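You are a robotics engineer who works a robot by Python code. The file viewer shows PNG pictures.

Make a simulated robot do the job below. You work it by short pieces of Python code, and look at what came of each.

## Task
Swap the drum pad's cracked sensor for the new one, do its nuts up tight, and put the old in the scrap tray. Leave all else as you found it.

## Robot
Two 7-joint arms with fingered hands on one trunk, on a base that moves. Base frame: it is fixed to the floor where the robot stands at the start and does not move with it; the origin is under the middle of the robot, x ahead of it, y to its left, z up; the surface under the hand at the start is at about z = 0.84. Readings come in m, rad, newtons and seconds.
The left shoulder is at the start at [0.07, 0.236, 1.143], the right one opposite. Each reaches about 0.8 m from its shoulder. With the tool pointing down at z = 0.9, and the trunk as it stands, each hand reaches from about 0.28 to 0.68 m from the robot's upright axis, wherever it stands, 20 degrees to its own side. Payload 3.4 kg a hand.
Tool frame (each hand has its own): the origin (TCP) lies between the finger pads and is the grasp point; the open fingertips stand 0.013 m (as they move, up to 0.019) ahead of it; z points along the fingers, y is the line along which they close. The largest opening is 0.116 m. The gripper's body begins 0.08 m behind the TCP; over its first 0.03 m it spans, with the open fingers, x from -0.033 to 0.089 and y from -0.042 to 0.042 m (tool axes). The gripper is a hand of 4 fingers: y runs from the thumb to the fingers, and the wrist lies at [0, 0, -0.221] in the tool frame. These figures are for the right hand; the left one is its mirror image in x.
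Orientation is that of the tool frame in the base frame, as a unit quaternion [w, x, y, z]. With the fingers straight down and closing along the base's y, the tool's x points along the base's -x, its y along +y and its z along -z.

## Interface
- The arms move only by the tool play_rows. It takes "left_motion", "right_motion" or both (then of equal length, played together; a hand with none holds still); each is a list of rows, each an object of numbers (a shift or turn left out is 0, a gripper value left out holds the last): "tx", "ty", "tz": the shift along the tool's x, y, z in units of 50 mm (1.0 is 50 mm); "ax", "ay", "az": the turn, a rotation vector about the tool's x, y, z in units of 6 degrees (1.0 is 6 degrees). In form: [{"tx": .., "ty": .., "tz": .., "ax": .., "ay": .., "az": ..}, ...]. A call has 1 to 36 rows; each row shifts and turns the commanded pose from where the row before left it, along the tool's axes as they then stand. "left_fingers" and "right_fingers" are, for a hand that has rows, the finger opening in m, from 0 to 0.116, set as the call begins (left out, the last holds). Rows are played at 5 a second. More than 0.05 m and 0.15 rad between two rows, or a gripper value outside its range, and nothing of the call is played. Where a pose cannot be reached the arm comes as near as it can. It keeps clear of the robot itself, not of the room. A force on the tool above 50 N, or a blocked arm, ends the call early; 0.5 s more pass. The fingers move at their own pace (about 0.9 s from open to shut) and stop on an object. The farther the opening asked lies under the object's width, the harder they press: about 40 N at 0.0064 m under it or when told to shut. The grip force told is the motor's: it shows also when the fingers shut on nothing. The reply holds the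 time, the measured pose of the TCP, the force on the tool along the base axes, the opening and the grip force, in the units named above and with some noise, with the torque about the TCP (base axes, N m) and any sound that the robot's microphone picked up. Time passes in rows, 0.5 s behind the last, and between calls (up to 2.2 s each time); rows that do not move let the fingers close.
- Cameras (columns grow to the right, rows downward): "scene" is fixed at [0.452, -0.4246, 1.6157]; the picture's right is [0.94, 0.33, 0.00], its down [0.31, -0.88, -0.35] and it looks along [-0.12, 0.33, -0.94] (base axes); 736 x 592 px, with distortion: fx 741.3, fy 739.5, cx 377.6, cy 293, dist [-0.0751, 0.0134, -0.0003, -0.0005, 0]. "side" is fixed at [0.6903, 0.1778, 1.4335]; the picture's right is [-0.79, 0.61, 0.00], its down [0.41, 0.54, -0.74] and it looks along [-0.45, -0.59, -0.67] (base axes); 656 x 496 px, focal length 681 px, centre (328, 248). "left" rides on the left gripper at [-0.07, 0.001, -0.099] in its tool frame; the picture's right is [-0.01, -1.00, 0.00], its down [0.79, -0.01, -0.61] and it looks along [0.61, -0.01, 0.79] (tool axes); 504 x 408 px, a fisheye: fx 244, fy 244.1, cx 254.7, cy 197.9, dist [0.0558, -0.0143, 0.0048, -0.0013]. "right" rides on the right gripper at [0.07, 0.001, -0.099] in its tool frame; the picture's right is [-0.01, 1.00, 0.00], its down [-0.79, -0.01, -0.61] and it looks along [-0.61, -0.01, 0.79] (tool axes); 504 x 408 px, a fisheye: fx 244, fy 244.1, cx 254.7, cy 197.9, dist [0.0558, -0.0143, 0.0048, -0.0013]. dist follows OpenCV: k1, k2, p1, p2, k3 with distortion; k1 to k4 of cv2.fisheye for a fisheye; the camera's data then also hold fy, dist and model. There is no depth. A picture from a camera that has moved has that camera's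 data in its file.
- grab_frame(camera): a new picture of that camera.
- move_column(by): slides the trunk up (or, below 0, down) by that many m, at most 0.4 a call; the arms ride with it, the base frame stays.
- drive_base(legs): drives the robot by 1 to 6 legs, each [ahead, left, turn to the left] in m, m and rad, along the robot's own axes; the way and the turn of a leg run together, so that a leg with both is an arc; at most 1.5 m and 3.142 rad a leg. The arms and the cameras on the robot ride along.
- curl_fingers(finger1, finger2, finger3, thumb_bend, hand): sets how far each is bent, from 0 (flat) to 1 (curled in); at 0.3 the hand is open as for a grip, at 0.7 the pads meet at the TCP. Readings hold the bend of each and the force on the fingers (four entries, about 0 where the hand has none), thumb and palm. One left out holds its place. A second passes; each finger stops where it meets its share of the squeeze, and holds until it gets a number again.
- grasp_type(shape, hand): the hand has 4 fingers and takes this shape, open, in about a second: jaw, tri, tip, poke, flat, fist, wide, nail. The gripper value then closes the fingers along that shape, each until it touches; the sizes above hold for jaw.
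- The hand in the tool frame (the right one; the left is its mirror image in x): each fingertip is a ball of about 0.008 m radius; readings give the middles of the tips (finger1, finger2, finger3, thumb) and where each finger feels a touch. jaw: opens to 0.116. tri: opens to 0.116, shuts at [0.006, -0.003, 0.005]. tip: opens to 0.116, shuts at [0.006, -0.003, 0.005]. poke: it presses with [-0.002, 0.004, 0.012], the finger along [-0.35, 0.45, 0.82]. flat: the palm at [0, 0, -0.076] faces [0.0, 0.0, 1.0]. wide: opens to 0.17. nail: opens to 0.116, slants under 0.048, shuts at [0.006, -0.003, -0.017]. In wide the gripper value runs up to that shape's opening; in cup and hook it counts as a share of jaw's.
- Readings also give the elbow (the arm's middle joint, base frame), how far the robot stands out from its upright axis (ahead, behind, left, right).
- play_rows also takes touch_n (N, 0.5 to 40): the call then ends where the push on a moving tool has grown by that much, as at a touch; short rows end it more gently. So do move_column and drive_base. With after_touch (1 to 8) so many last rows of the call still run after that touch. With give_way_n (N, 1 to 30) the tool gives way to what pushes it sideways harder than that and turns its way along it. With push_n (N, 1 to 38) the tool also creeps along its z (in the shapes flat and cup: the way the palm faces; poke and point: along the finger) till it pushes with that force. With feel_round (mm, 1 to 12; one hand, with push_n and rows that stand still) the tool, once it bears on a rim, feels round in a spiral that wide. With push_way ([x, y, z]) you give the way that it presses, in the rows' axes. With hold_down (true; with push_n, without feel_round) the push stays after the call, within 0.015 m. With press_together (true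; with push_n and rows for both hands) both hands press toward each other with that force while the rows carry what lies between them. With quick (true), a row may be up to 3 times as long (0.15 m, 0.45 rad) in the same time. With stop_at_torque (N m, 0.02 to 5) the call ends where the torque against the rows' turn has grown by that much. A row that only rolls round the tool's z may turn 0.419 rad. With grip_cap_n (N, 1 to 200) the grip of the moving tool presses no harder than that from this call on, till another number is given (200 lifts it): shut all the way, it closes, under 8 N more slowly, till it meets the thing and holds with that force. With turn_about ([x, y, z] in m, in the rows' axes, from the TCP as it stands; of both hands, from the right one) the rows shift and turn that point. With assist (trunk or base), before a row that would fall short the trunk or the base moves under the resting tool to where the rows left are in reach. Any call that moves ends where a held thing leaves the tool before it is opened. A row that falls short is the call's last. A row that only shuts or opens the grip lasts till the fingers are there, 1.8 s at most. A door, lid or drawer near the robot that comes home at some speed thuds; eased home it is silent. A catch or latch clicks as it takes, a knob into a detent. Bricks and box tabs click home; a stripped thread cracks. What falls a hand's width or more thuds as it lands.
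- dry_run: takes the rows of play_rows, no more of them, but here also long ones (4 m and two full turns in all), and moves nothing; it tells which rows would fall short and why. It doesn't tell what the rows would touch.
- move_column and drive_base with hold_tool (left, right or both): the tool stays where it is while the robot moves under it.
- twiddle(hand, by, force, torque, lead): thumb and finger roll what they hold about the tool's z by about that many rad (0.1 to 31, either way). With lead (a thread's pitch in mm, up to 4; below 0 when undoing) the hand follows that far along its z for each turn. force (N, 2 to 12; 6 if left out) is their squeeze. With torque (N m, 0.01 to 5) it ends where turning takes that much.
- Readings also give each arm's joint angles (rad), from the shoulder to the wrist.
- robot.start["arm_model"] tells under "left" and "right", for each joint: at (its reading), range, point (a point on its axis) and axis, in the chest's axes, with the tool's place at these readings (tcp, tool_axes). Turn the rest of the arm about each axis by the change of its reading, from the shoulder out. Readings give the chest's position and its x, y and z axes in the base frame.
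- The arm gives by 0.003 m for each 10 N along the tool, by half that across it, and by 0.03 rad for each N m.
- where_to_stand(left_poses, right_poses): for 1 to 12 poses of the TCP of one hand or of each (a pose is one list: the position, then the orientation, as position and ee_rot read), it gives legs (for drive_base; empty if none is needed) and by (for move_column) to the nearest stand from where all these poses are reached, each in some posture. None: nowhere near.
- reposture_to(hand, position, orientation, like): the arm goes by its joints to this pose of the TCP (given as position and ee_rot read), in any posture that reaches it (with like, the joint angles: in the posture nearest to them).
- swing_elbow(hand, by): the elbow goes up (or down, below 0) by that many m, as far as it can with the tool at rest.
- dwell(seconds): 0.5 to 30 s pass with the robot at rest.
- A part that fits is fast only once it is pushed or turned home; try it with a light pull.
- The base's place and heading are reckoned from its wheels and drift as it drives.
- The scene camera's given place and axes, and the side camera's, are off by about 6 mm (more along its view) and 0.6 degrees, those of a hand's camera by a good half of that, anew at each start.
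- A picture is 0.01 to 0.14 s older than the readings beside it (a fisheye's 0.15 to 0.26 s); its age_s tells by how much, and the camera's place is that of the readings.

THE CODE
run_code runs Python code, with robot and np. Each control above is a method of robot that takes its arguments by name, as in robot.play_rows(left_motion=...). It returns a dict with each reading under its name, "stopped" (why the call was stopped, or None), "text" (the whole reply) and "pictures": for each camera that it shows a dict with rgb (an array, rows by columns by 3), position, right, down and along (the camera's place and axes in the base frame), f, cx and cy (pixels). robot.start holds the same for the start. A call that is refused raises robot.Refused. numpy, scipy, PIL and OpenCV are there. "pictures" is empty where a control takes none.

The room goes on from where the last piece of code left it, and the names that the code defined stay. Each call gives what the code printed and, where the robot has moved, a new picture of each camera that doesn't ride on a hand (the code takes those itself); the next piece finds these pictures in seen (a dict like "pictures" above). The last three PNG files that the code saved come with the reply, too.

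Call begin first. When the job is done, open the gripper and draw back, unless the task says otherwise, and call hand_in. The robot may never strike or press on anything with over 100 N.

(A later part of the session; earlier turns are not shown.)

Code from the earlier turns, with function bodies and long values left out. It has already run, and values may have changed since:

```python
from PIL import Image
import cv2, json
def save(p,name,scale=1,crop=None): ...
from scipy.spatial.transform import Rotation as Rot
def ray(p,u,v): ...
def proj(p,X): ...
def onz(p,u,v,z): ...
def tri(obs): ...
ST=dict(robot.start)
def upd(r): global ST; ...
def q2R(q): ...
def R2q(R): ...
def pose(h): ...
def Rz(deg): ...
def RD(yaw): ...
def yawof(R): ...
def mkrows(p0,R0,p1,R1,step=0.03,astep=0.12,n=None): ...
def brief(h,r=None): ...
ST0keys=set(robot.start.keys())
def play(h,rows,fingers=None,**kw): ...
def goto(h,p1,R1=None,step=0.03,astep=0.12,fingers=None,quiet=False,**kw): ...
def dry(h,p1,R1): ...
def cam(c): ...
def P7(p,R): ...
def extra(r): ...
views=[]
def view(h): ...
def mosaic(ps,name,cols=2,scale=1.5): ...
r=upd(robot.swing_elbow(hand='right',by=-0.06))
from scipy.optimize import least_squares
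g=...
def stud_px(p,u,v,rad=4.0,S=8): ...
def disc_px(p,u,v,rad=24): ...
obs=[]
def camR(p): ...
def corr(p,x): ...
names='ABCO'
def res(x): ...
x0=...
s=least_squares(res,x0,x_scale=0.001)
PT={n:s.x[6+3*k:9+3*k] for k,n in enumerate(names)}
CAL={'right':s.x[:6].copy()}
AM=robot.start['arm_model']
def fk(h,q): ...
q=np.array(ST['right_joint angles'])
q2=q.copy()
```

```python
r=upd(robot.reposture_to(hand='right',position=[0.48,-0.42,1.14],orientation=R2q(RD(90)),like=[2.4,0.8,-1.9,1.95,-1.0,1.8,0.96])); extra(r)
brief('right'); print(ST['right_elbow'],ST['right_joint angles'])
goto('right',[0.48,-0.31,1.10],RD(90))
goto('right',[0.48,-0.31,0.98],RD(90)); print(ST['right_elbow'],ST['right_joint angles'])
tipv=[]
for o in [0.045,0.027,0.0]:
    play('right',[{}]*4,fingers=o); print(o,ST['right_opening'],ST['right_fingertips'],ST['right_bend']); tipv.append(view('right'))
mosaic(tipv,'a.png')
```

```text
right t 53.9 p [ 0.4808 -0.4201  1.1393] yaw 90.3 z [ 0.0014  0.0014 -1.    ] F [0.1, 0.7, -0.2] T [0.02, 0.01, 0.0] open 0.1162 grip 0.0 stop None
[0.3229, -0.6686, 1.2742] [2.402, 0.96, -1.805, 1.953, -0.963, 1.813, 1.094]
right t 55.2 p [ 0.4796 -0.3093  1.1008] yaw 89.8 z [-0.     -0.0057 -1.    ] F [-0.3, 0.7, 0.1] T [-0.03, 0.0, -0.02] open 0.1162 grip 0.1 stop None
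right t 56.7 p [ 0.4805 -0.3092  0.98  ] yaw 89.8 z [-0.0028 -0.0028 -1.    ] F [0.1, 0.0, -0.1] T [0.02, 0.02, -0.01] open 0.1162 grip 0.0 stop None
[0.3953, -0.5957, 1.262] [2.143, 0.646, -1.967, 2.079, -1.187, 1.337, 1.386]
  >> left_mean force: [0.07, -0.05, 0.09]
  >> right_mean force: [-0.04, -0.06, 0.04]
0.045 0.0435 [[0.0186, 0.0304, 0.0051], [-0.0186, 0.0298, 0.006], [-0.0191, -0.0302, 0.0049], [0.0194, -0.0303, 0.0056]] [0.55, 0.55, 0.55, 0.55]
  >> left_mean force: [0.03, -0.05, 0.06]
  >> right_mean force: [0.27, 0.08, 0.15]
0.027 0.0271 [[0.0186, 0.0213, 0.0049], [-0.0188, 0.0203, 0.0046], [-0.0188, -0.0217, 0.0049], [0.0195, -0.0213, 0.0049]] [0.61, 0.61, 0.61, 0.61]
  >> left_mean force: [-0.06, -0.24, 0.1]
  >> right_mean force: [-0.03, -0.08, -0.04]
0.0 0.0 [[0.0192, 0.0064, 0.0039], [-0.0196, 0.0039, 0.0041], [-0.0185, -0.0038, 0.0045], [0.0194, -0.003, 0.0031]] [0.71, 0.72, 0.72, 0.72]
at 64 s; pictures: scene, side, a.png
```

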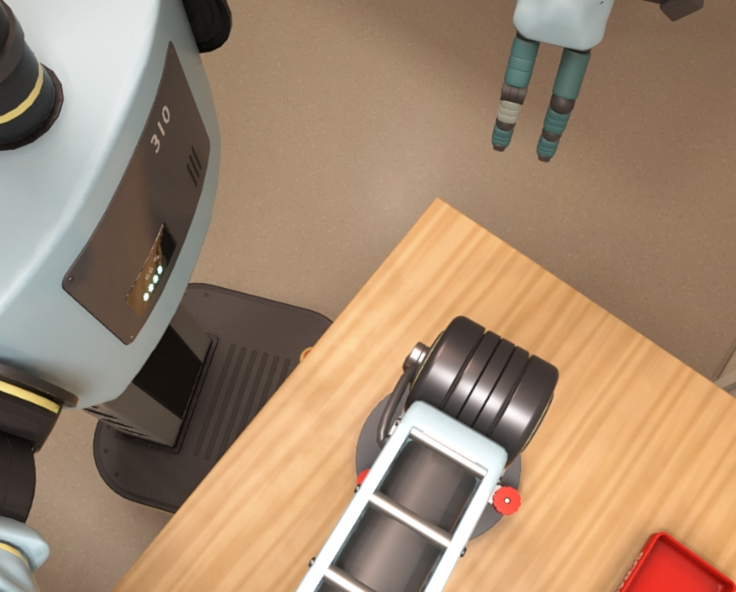

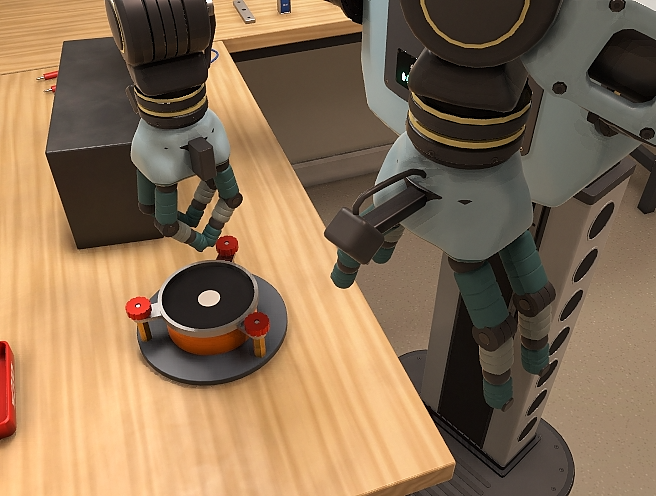

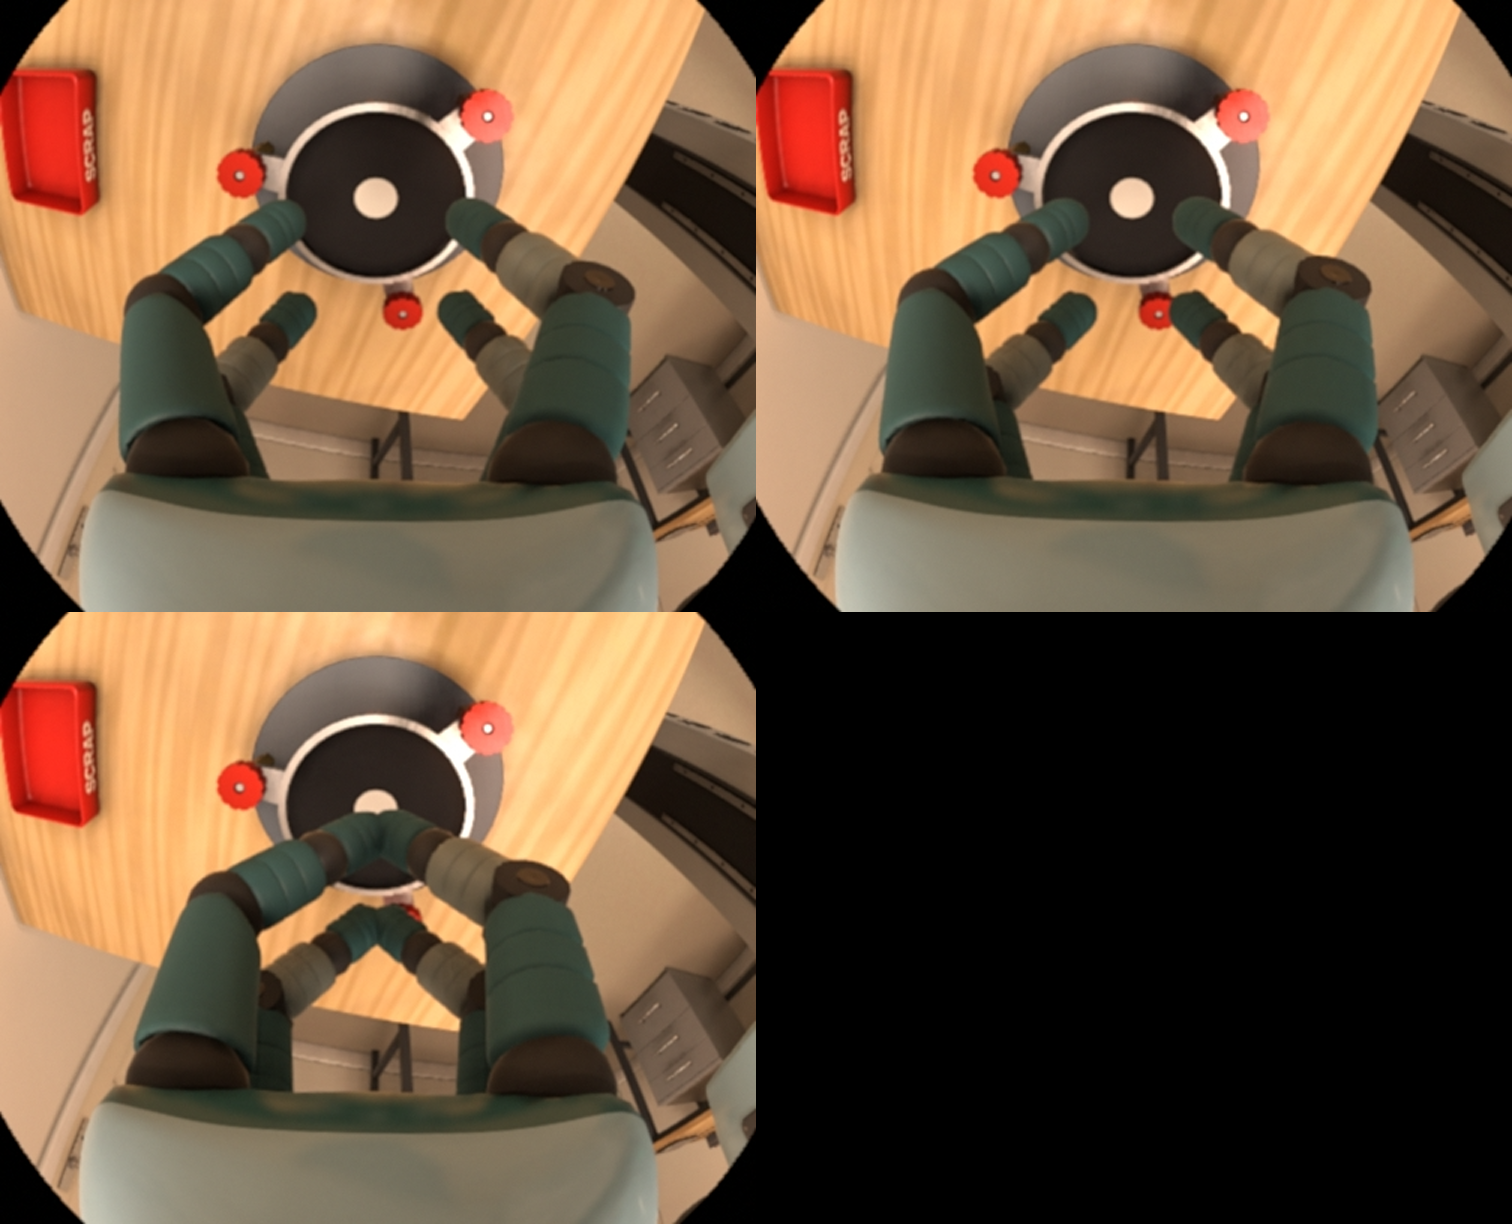

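```python
print(ST['right_shape'])
def extra(r):
    for l in r['text'].split('\n'):
        k=l.split(':')[0]
        if k not in ST0keys and 'joints allow' not in l and 'mean force' not in l: print('  >>',l)
tipv=[]
for sh in ['tip','tri','nail']:
    r=upd(robot.grasp_type(shape=sh,hand='right')); extra(r); print(sh,ST['right_shape'],ST['right_opening'],ST['right_fingertips'])
    for o in [0.04,0.027,0.012]:
        play('right',[{}]*4,fingers=o); print(o,ST['right_opening'],ST['right_fingertips'],ST['right_bend'])
        if o==0.027: tipv.append(view('right')); tipv[-1]['side']=cam('side')
mosaic(tipv,'a.png')
mosaic([dict(rgb=t['side']['rgb'][130:330,110:310]) for t in tipv],'b.png',3,2.5)
```

```text
tip
tip tip 0.1151 [[0.0194, 0.0636, 0.0055], [-0.0192, 0.0633, 0.0059], [-0.0196, -0.0629, 0.0064], [0.0193, -0.0621, 0.006]]
0.04 0.04 [[0.0193, 0.0278, 0.0041], [-0.0193, 0.0277, 0.0056], [-0.0191, -0.028, 0.0049], [0.0193, -0.0288, 0.0054]] [0.57, 0.56, 0.56, 0.56]
0.027 0.0256 [[0.0189, 0.0212, 0.0057], [-0.0194, 0.0204, 0.0052], [-0.0195, -0.0209, 0.0046], [0.0191, -0.0226, 0.0051]] [0.61, 0.61, 0.61, 0.61]
0.012 0.0113 [[0.0188, 0.0134, 0.0053], [-0.0197, 0.0137, 0.0048], [-0.0184, -0.0144, 0.0052], [0.0188, -0.0147, 0.0048]] [0.66, 0.66, 0.66, 0.66]
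tri tri 0.1157 [[0.0191, 0.0637, 0.0049], [-0.0185, 0.0639, 0.0049], [-0.0188, -0.0644, 0.0052], [0.0186, -0.0651, 0.0049]]
0.04 0.0396 [[0.0184, 0.0278, 0.0042], [-0.0191, 0.0285, 0.0036], [-0.019, -0.0275, 0.0036], [0.0185, -0.0279, 0.005]] [0.57, 0.56, 0.57, 0.57]
0.027 0.0273 [[0.0187, 0.0212, 0.0041], [-0.0185, 0.0206, 0.0041], [-0.0195, -0.0211, 0.0041], [0.019, -0.0214, 0.005]] [0.61, 0.61, 0.61, 0.61]
0.012 0.0124 [[0.0192, 0.0139, 0.0041], [-0.018, 0.014, 0.0053], [-0.0189, -0.0138, 0.0055], [0.0195, -0.0143, 0.0046]] [0.66, 0.66, 0.66, 0.65]
nail nail 0.1157 [[0.0186, 0.0637, 0.0063], [-0.0193, 0.0639, 0.0047], [-0.019, -0.0638, 0.0053], [0.0194, -0.0649, 0.0047]]
0.04 0.0401 [[0.0198, 0.0257, -0.0164], [-0.0189, 0.0261, -0.0157], [-0.0185, -0.0259, -0.0155], [0.0187, -0.0259, -0.0172]] [0.6, 0.61, 0.61, 0.48]
0.027 0.0267 [[0.0189, 0.0216, -0.0168], [-0.0183, 0.0212, -0.0175], [-0.0191, -0.0211, -0.0171], [0.019, -0.0222, -0.0167]] [0.65, 0.65, 0.65, 0.48]
0.012 0.0116 [[0.0188, 0.014, -0.0177], [-0.0189, 0.0143, -0.0179], [-0.0191, -0.014, -0.0182], [0.0192, -0.0146, -0.0163]] [0.71, 0.72, 0.72, 0.48]
at 85 s; pictures: scene, side, a.png, b.png
```

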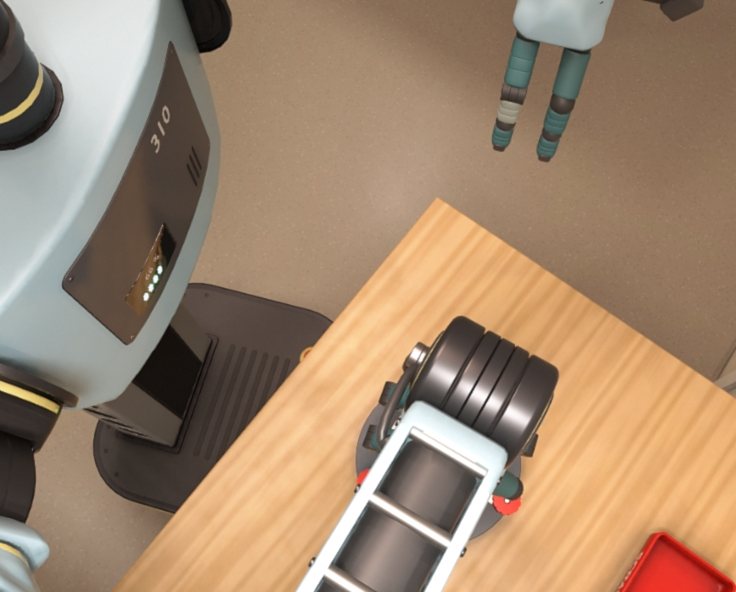

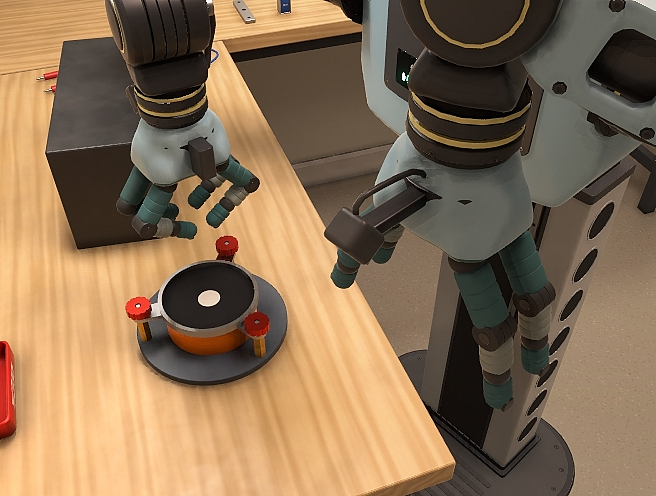

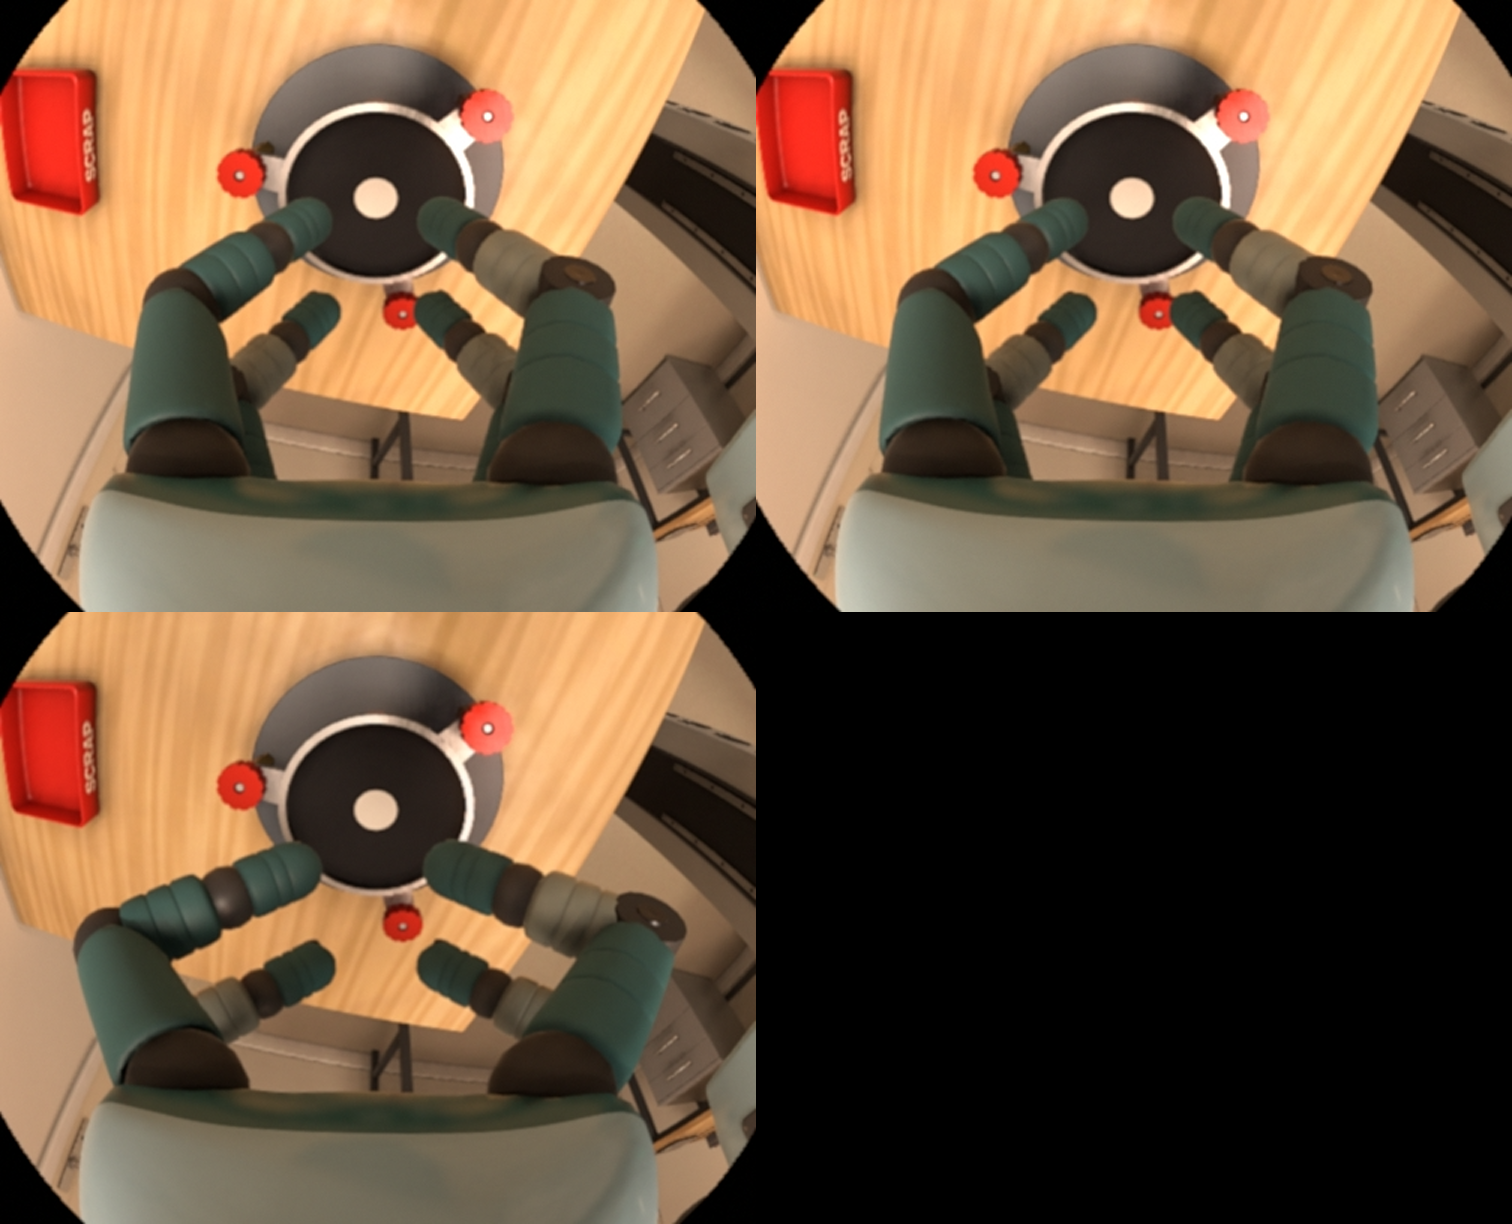

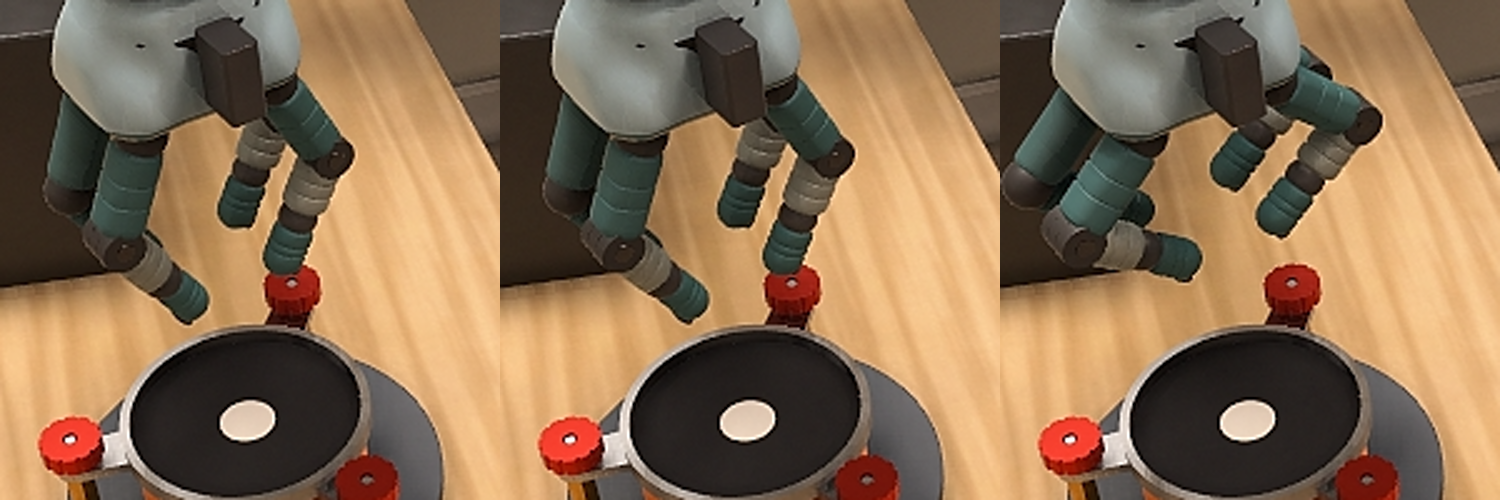

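```python
r=upd(robot.grasp_type(shape='tip',hand='right'))
goto('right',[0.50,-0.38,1.06],RD(90))
def tiltR(yaw,deg): return RD(yaw)@Rot.from_euler('y',deg,degrees=True).as_matrix()
RL=tiltR(90,35); print(RL)
dry('left',[0.47,-0.15,0.91],RL)
goto('left',[0.47,-0.06,1.0],RD(60))
goto('left',[0.47,-0.10,0.95],RL)
lv=[view('left')]
save(lv[-1],'a.png',2)
print(ST['left_elbow'],ST['left_joint angles'])
```

```text
right t 87.0 p [ 0.5006 -0.3827  1.0585] yaw 89.8 z [-0.0028  0.0028 -1.    ] F [1.0, -0.6, -0.2] T [0.0, 0.0, 0.03] open 0.1153 grip 0.1 stop None
[[-0.     -1.     -0.    ]
 [-0.8192  0.     -0.5736]
 [ 0.5736  0.     -0.8192]]
every row is in reach
left fingertips at the last pose, as now bent (base frame): [[0.403, -0.139, 0.895], [0.403, -0.17, 0.917], [0.535, -0.17, 0.917], [0.535, -0.139, 0.895]]
left t 89.3 p [ 0.4699 -0.0628  0.9995] yaw 60.0 z [-0.0065  0.0032 -1.    ] F [-0.3, 0.4, 0.0] T [0.0, 0.0, 0.02] open 0.1158 grip 0.1 stop None
left t 92.3 p [ 0.4687 -0.1001  0.9506] yaw 90.2 z [ 0.0072 -0.5754 -0.8178] F [-0.8, 0.5, 0.5] T [0.0, 0.02, 0.03] open 0.1158 grip 0.0 stop None
[0.2517, 0.248, 1.1414] [1.546, 1.161, -1.581, 2.149, -1.189, 1.073, 0.792]
at 93 s; pictures: scene, side, a.png
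```

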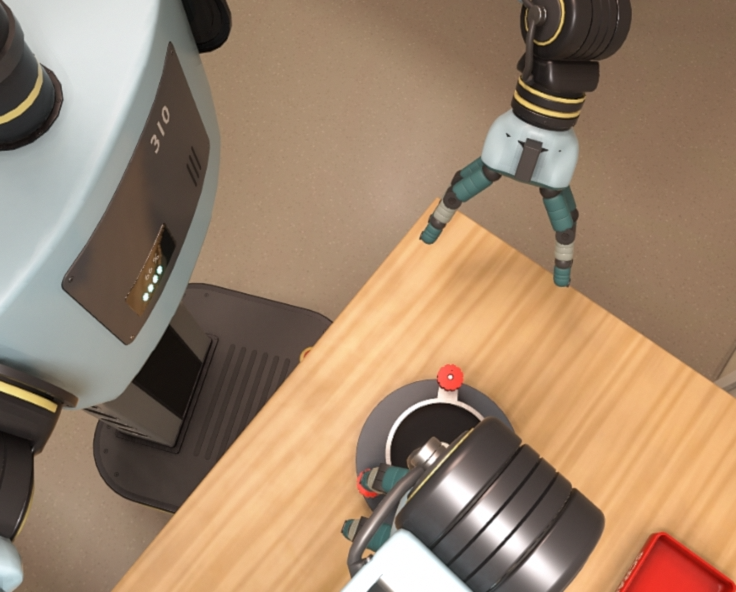

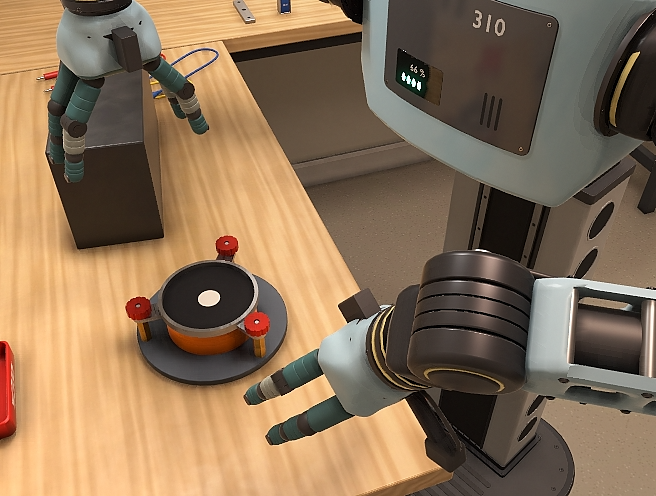

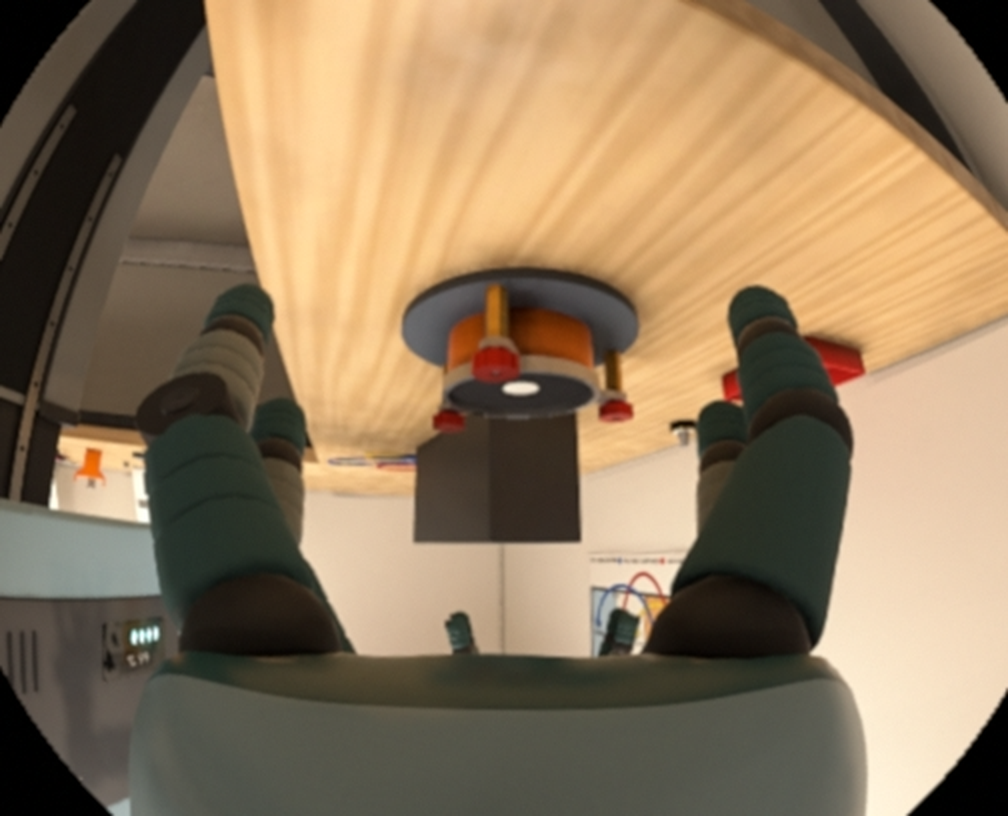

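```python
goto('left',[0.467,-0.17,0.92],tiltR(90,45))
goto('left',[0.467,-0.205,0.90],tiltR(90,45),step=0.01)
lv.append(view('left'))
def zoom(p,X,name=None,half=40,sc=10,flip=False):
    u=proj(p,X); x0=int(round(u[0]))-half; y0=int(round(u[1]))-half
    im=Image.fromarray(p['rgb']).crop((x0,y0,x0+2*half,y0+2*half)).resize((2*half*sc,2*half*sc),Image.BICUBIC)
    if flip: im=im.rotate(180)
    if name: im.save(name)
    return im,(x0,y0)
Image.fromarray(lv[-1]['rgb']).crop((150,120,370,260)).resize((1320,840),Image.BICUBIC).rotate(180).save('a.png')
print(proj(lv[-1],PT['A']),proj(lv[-1],PT['B']),proj(lv[-1],PT['C']))
```

```text
left t 94.0 p [ 0.4666 -0.17    0.9205] yaw 89.5 z [-0.0046 -0.709  -0.7052] F [0.8, 1.0, -1.1] T [0.01, 0.02, 0.0] open 0.1158 grip 0.1 stop None
left t 96.0 p [ 0.4676 -0.2049  0.8985] yaw 90.1 z [ 0.0026 -0.7081 -0.7061] F [0.0, 0.1, -1.1] T [0.0, 0.0, 0.0] open 0.1158 grip 0.0 stop None
[253.8648 197.4627] [337.3589 210.5914] [217.5073 212.1773]
at 97 s; pictures: scene, side, a.png
```

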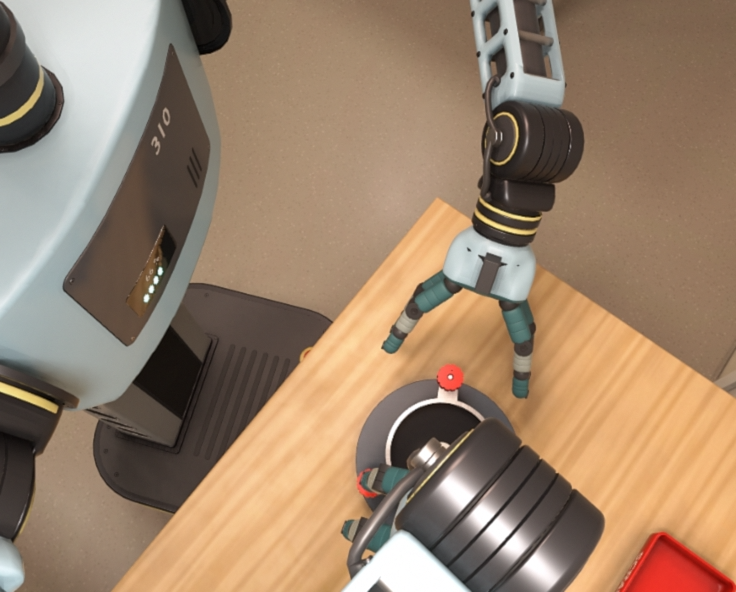

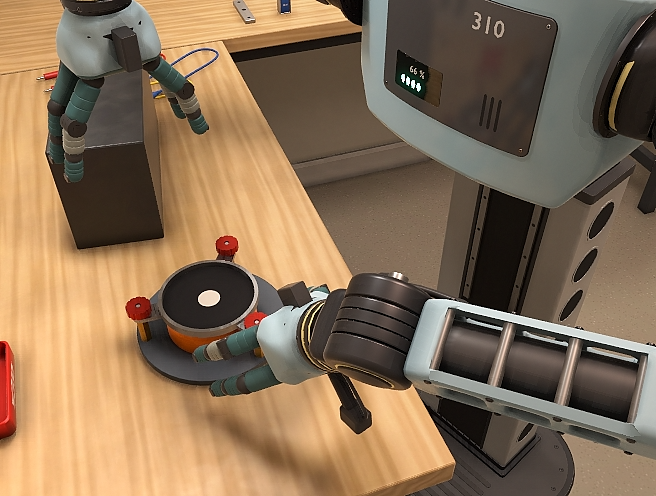

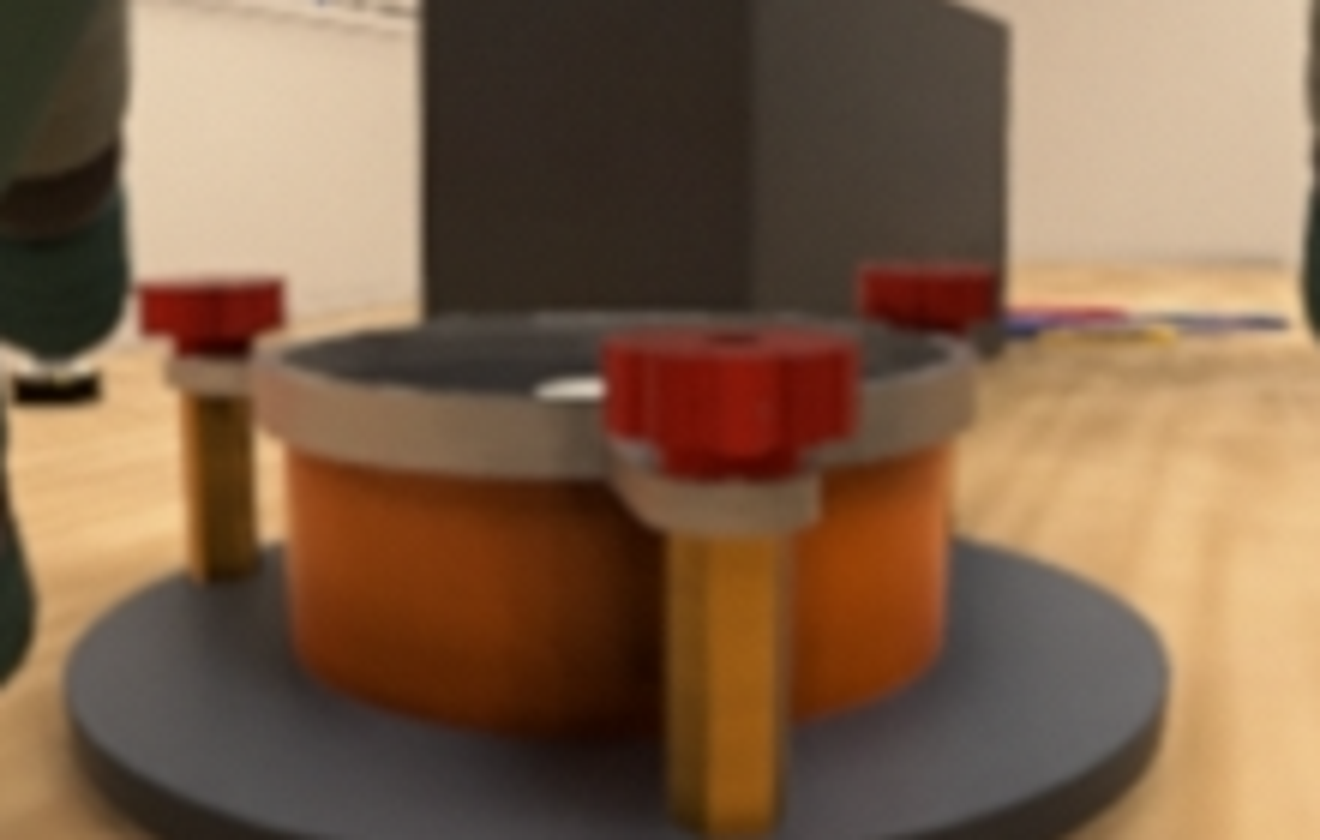

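```python
def px(x,y): return (370-(x+0.5)/6-0.5, 260-(y+0.5)/6-0.5)
def ony(p,uv,y):
    o,d=ray(p,*uv); return o+d*(y-o[1])/d[1]
p=lv[-1]; print(p['position'])
yA=PT['A'][1]; yO=PT['O'][1]
for n,(x,y),Y in [('nut top ctr',(735,337),yA),('nut L',(605,390),yA),('nut R',(860,390),yA),('disc bottom front',(735,455),yA+0.0125),('disc top front',(735,352),yA+0.0125),('ear top front',(735,480),yA+0.009),('ear bottom front',(735,535),yA+0.009),('post bottom',(735,835),yA+0.005),
   ('hoop top front',(580,393),yO+0.055),('hoop bottom front',(580,478),yO+0.055),('hoop top back',(610,313),yO-0.055),('white',(600,388),yO),('shell bottom',(600,742),yO+0.05),('hoopL',(252,380),yO+0.012),('hoopR',(977,380),yO+0.014),('nutB top',(212,280),PT['B'][1]),('nutC top',(930,264),PT['C'][1])]:
    print(n,ony(p,px(x,y),Y))
# radii from above
p=corr(views[5],CAL['right'])
def radius(p,C,z,r0,r1,chan=lambda im:im.mean(2),angs=range(0,360,10)):
    f=chan(p['rgb'].astype(np.float32)); rs=np.arange(r0,r1,0.0002); prof=[]
    for a in angs:
        uv=np.array([proj(p,[C[0]+r*np.cos(np.radians(a)),C[1]+r*np.sin(np.radians(a)),z]) for r in rs],np.float32)
        prof.append(cv2.remap(f,uv[None,:,0].copy(),uv[None,:,1].copy(),cv2.INTER_LINEAR)[0])
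    return rs,np.array(prof)
def ortho(p,C,z,half=0.1,res=0.00025):
    xs=np.arange(-half,half,res); X,Y=np.meshgrid(C[0]+xs,C[1]-xs)
    W=np.stack([X,Y,np.full_like(X,z)],-1)-p['position']; c=W@camR(p)
    fx=p['f']; fy=p.get('fy',fx); m=p.get('model')
    if m=='fisheye':
        r=np.hypot(c[...,0],c[...,1]); th=np.arctan2(r,c[...,2]); k=p['dist']
        s=th*(1+k[0]*th**2+k[1]*th**4+k[2]*th**6+k[3]*th**8)/np.maximum(r,1e-12); x=c[...,0]*s; y=c[...,1]*s
    else:
        x=c[...,0]/c[...,2]; y=c[...,1]/c[...,2]
        if m=='radial':
            k=p['dist']; r2=x*x+y*y; s=1+k[0]*r2+k[1]*r2*r2
            x,y=x*s+2*k[2]*x*y+k[3]*(r2+2*x*x), y*s+k[2]*(r2+2*y*y)+2*k[3]*x*y
    return cv2.remap(p['rgb'],(fx*x+p['cx']).astype(np.float32),(fy*y+p['cy']).astype(np.float32),cv2.INTER_CUBIC)
Image.fromarray(ortho(p,PT['O'],0.886)).save('a.png')
Image.fromarray(ortho(p,PT['B'],0.8985,0.02,0.00005)).save('b.png')
```

```text
[ 0.466  -0.0834  0.9181]
nut top ctr [ 0.4623 -0.2289  0.9021]
nut L [ 0.4753 -0.2289  0.8966]
nut R [ 0.4497 -0.2289  0.8968]
disc bottom front [ 0.4625 -0.2164  0.8925]
disc top front [ 0.4626 -0.2164  0.9021]
ear top front [ 0.4624 -0.2199  0.8894]
ear bottom front [ 0.4624 -0.2199  0.884 ]
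post bottom [ 0.4618 -0.2239  0.8506]
hoop top front [ 0.4793 -0.2466  0.8936]
hoop bottom front [ 0.4794 -0.2466  0.8838]
hoop top back [ 0.4826 -0.3566  0.8924]
white [ 0.4808 -0.3016  0.8862]
shell bottom [ 0.4777 -0.2516  0.8497]
hoopL [ 0.5311 -0.2896  0.8887]
hoopR [ 0.4263 -0.2876  0.8897]
nutB top [ 0.5489 -0.3246  0.9009]
nutC top [ 0.4233 -0.3513  0.9023]
at 97 s; pictures: a.png, b.png
```

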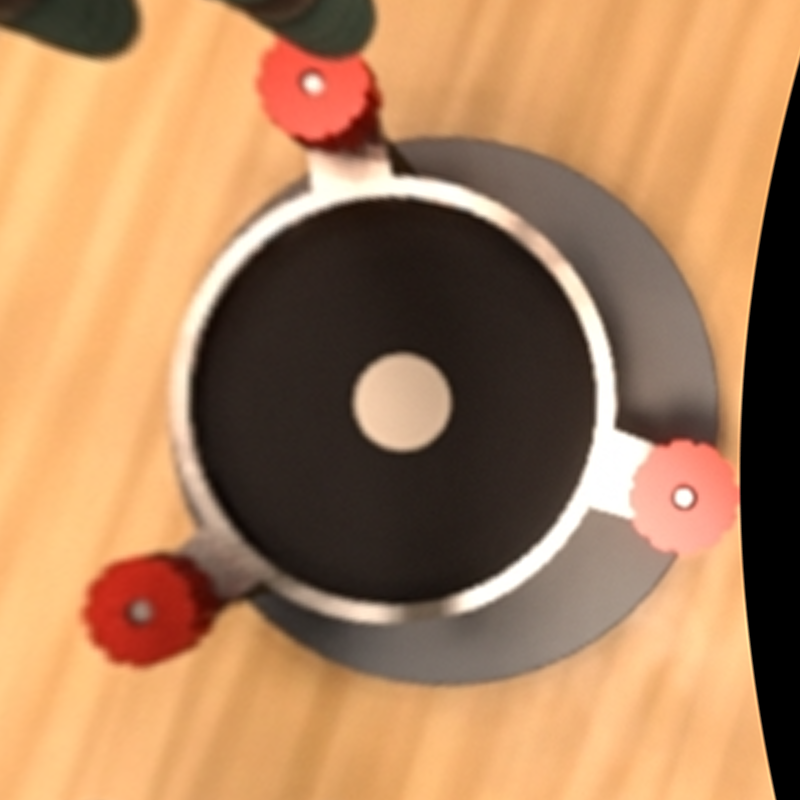

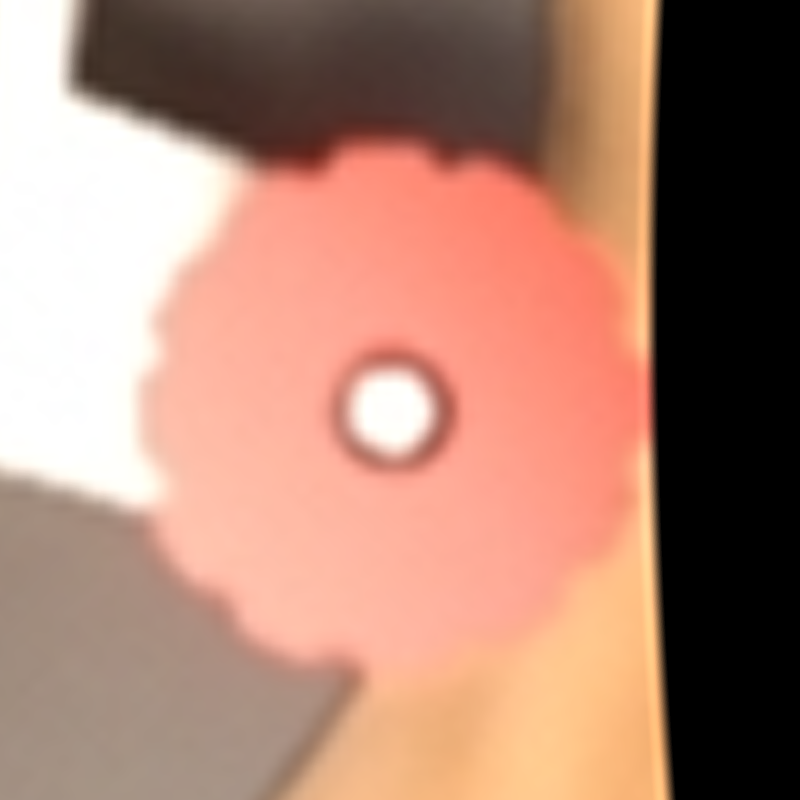

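```python
import time
goto('left',[0.467,-0.15,0.91],tiltR(90,45))
goto('left',[0.48,-0.06,0.92],tiltR(90,45))
t0=time.time(); P=[];Q=[]
for i in range(8):
    r=upd(robot.dwell(seconds=0.5)); p,R=pose('right'); P.append(p); Q.append(Rot.from_matrix(RD(90).T@R).as_rotvec())
print(time.time()-t0,ST['time_s']); print(np.array(P)); print(np.array(Q)); print(r['text'][-900:])
```

```text
left t 97.9 p [ 0.4671 -0.1468  0.9107] yaw 90.3 z [ 0.0035 -0.7045 -0.7097] F [0.7, 0.0, 0.0] T [-0.03, 0.0, -0.02] open 0.1158 grip 0.0 stop None
left t 99.2 p [ 0.4804 -0.0627  0.92  ] yaw 89.8 z [-0.0024 -0.7071 -0.7071] F [-0.7, -0.1, -0.3] T [-0.02, -0.01, -0.02] open 0.1158 grip 0.1 stop None
2.9117298126220703 103.3
[[ 0.5003 -0.3826  1.0585]
 [ 0.5003 -0.3826  1.0585]
 [ 0.5003 -0.3827  1.0585]
 [ 0.5003 -0.3827  1.0585]
 [ 0.5003 -0.3826  1.0585]
 [ 0.5003 -0.3827  1.0585]
 [ 0.5003 -0.3826  1.0585]
 [ 0.5003 -0.3827  1.0585]]
[[-0.0014 -0.0014  0.0028]
 [-0.0014 -0.0014  0.0028]
 [-0.0014 -0.0014  0.0028]
 [-0.0014 -0.0014  0.0028]
 [-0.0014 -0.0014  0.0028]
 [-0.0014 -0.0014  0.0028]
 [-0.0014 -0.0014  0.0028]
 [-0.0014 -0.0014  0.0028]]
16, -0.988, 1.014, 0.414]
left_elbow: [0.2244, 0.2577, 1.1185]
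right_position: [0.5003, -0.3827, 1.0585]
right_ee_rot: [0.0, -0.706, 0.708, 0.001]
right_force: [-0.2, 0.2, -0.2]
right_mean force: [0.04, 0.22, -0.34]
right_torque: [-0.01, -0.02, -0.01]
right_opening: 0.1153
right_grasp_force: 0.2
right_shape: tip
right_bend: [0.3, 0.3, 0.3, 0.28]
right_finger forces: [0.1, 0.1, 0.1, 0.0, 0.1, 0.1]
right_fingertips: [[0.0193, 0.066, 0.0048], [-0.0191, 0.0668, 0.0049], [-0.0186, -0.0665, 0.0054], [0.0187, -0.0659, 0.0053]]
right_joint angles: [2.29, 0.869, -1.922, 2.019, -1.077, 1.578, 1.161]
right_elbow: [0.3534, -0.6504, 1.2643]
trunk travel left (down, up): [-0.651, 0.289]
robot x, y, heading: [0.0902, -0.2423, 0.085]
stands out: [0.48, 0.263, 0.554, 0.497]
chest position: [0.0928, -0.2423, 1.1413]
chest axes: [[0.9963, 0.0857, -0.0023], [-0.0857, 0.9963, -0.0003], [0.0023, 0.0005, 1.0]]
at 103 s; pictures: scene, side
```

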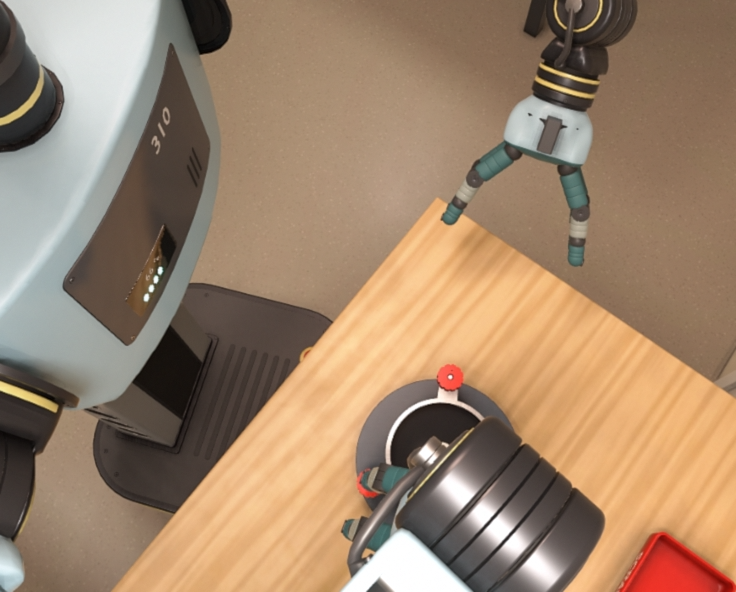

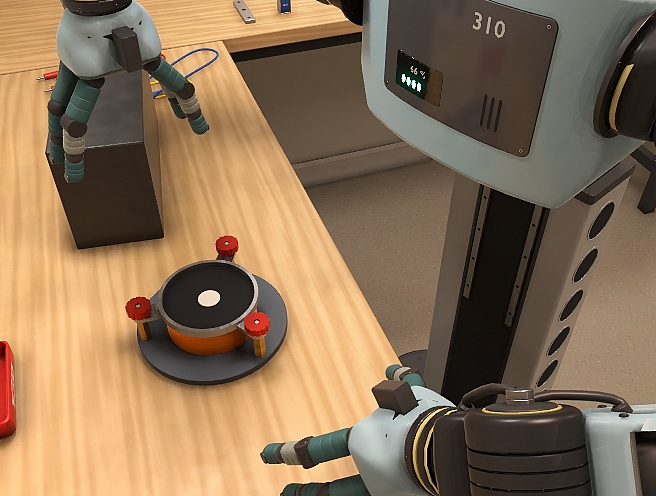

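```python
def fine(h,p1,R1,tol=0.0003,n=4,quiet=True,atol=0.004):
    p1=np.array(p1,float)
    for i in range(n):
        p0,R0=pose(h)
        if np.linalg.norm(p1-p0)<tol and np.linalg.norm(Rot.from_matrix(R0.T@R1).as_rotvec())<atol: break
        r=play(h,mkrows(p0,R0,p1,R1,0.01,0.08)+[{}])
        if r['stopped']: print('STOP',r['stopped']); break
    if not quiet: brief(h)
def down_touch(h,d,n_=2,step=0.001,**kw):
    p0,R0=pose(h)
    return play(h,mkrows(p0,R0,p0+[0,0,-d],R0,step),touch_n=n_,**kw)
play('right',[{}]*3,fingers=0.036)
goto('right',[0.62,-0.27,1.0],RD(90))
goto('right',[0.63,-0.25,0.875],RD(90))
fine('right',[0.63,-0.25,0.868],RD(90),quiet=False)
r=down_touch('right',0.025); brief('right'); print(ST['right_fingertips'],ST['right_finger forces'])
r=upd(robot.dwell(seconds=0.5)); brief('right'); print(r['right_mean force'])
lv.append(view('left')); save(lv[-1],'a.png',2)
p0,R0=pose('right'); goto('right',p0+[0,0,0.02],RD(90),step=0.01)
```

```text
right t 107.5 p [ 0.6188 -0.2685  1.0021] yaw 90.2 z [ 0.0042 -0.0014 -1.    ] F [0.8, -0.1, -0.6] T [0.01, 0.01, -0.03] open 0.0357 grip 0.0 stop None
right t 109.9 p [ 0.6296 -0.2486  0.8747] yaw 90.3 z [-0.0043  0.0042 -1.    ] F [0.7, -0.3, 0.0] T [0.01, -0.01, 0.01] open 0.0357 grip 0.1 stop None
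right t 112.7 p [ 0.6294 -0.2492  0.8682] yaw 89.7 z [-0.0057  0.     -1.    ] F [-0.3, 0.4, -0.6] T [0.0, 0.01, 0.02] open 0.0357 grip 0.0 stop None
  >> stopped in row 17 (right hand): the force on the tool changed by as much as was asked; the commanded pose now lies on the row's line, as far along as the tool got
right t 116.6 p [ 0.6296 -0.2518  0.8545] yaw 89.7 z [-0.0057  0.     -1.    ] F [-0.5, -0.4, -0.7] T [0.05, -0.03, 0.01] open 0.0354 grip 0.0 stop stopped in row 17 (right hand): the force on the tool changed by as much as was asked; the commanded pose now lies on the row's line, as far along as the tool got
[[0.0185, 0.0265, 0.0037], [-0.0192, 0.0264, 0.0044], [-0.0191, -0.0254, 0.005], [0.0191, -0.0257, 0.0044]] [0.0, 0.0, 0.0, 0.0, 0.0, 0.1]
right t 117.1 p [ 0.6295 -0.2517  0.8547] yaw 89.7 z [-0.0057  0.     -1.    ] F [-0.4, -0.1, -0.1] T [0.01, -0.01, 0.01] open 0.0354 grip 0.1 stop None
[-0.14, 0.15, -0.07]
right t 118.7 p [ 0.6294 -0.2504  0.8733] yaw 90.2 z [ 0. -0. -1.] F [0.4, -0.4, 0.1] T [0.0, 0.01, 0.02] open 0.0354 grip 0.0 stop None
at 119 s; pictures: scene, side, a.png
```

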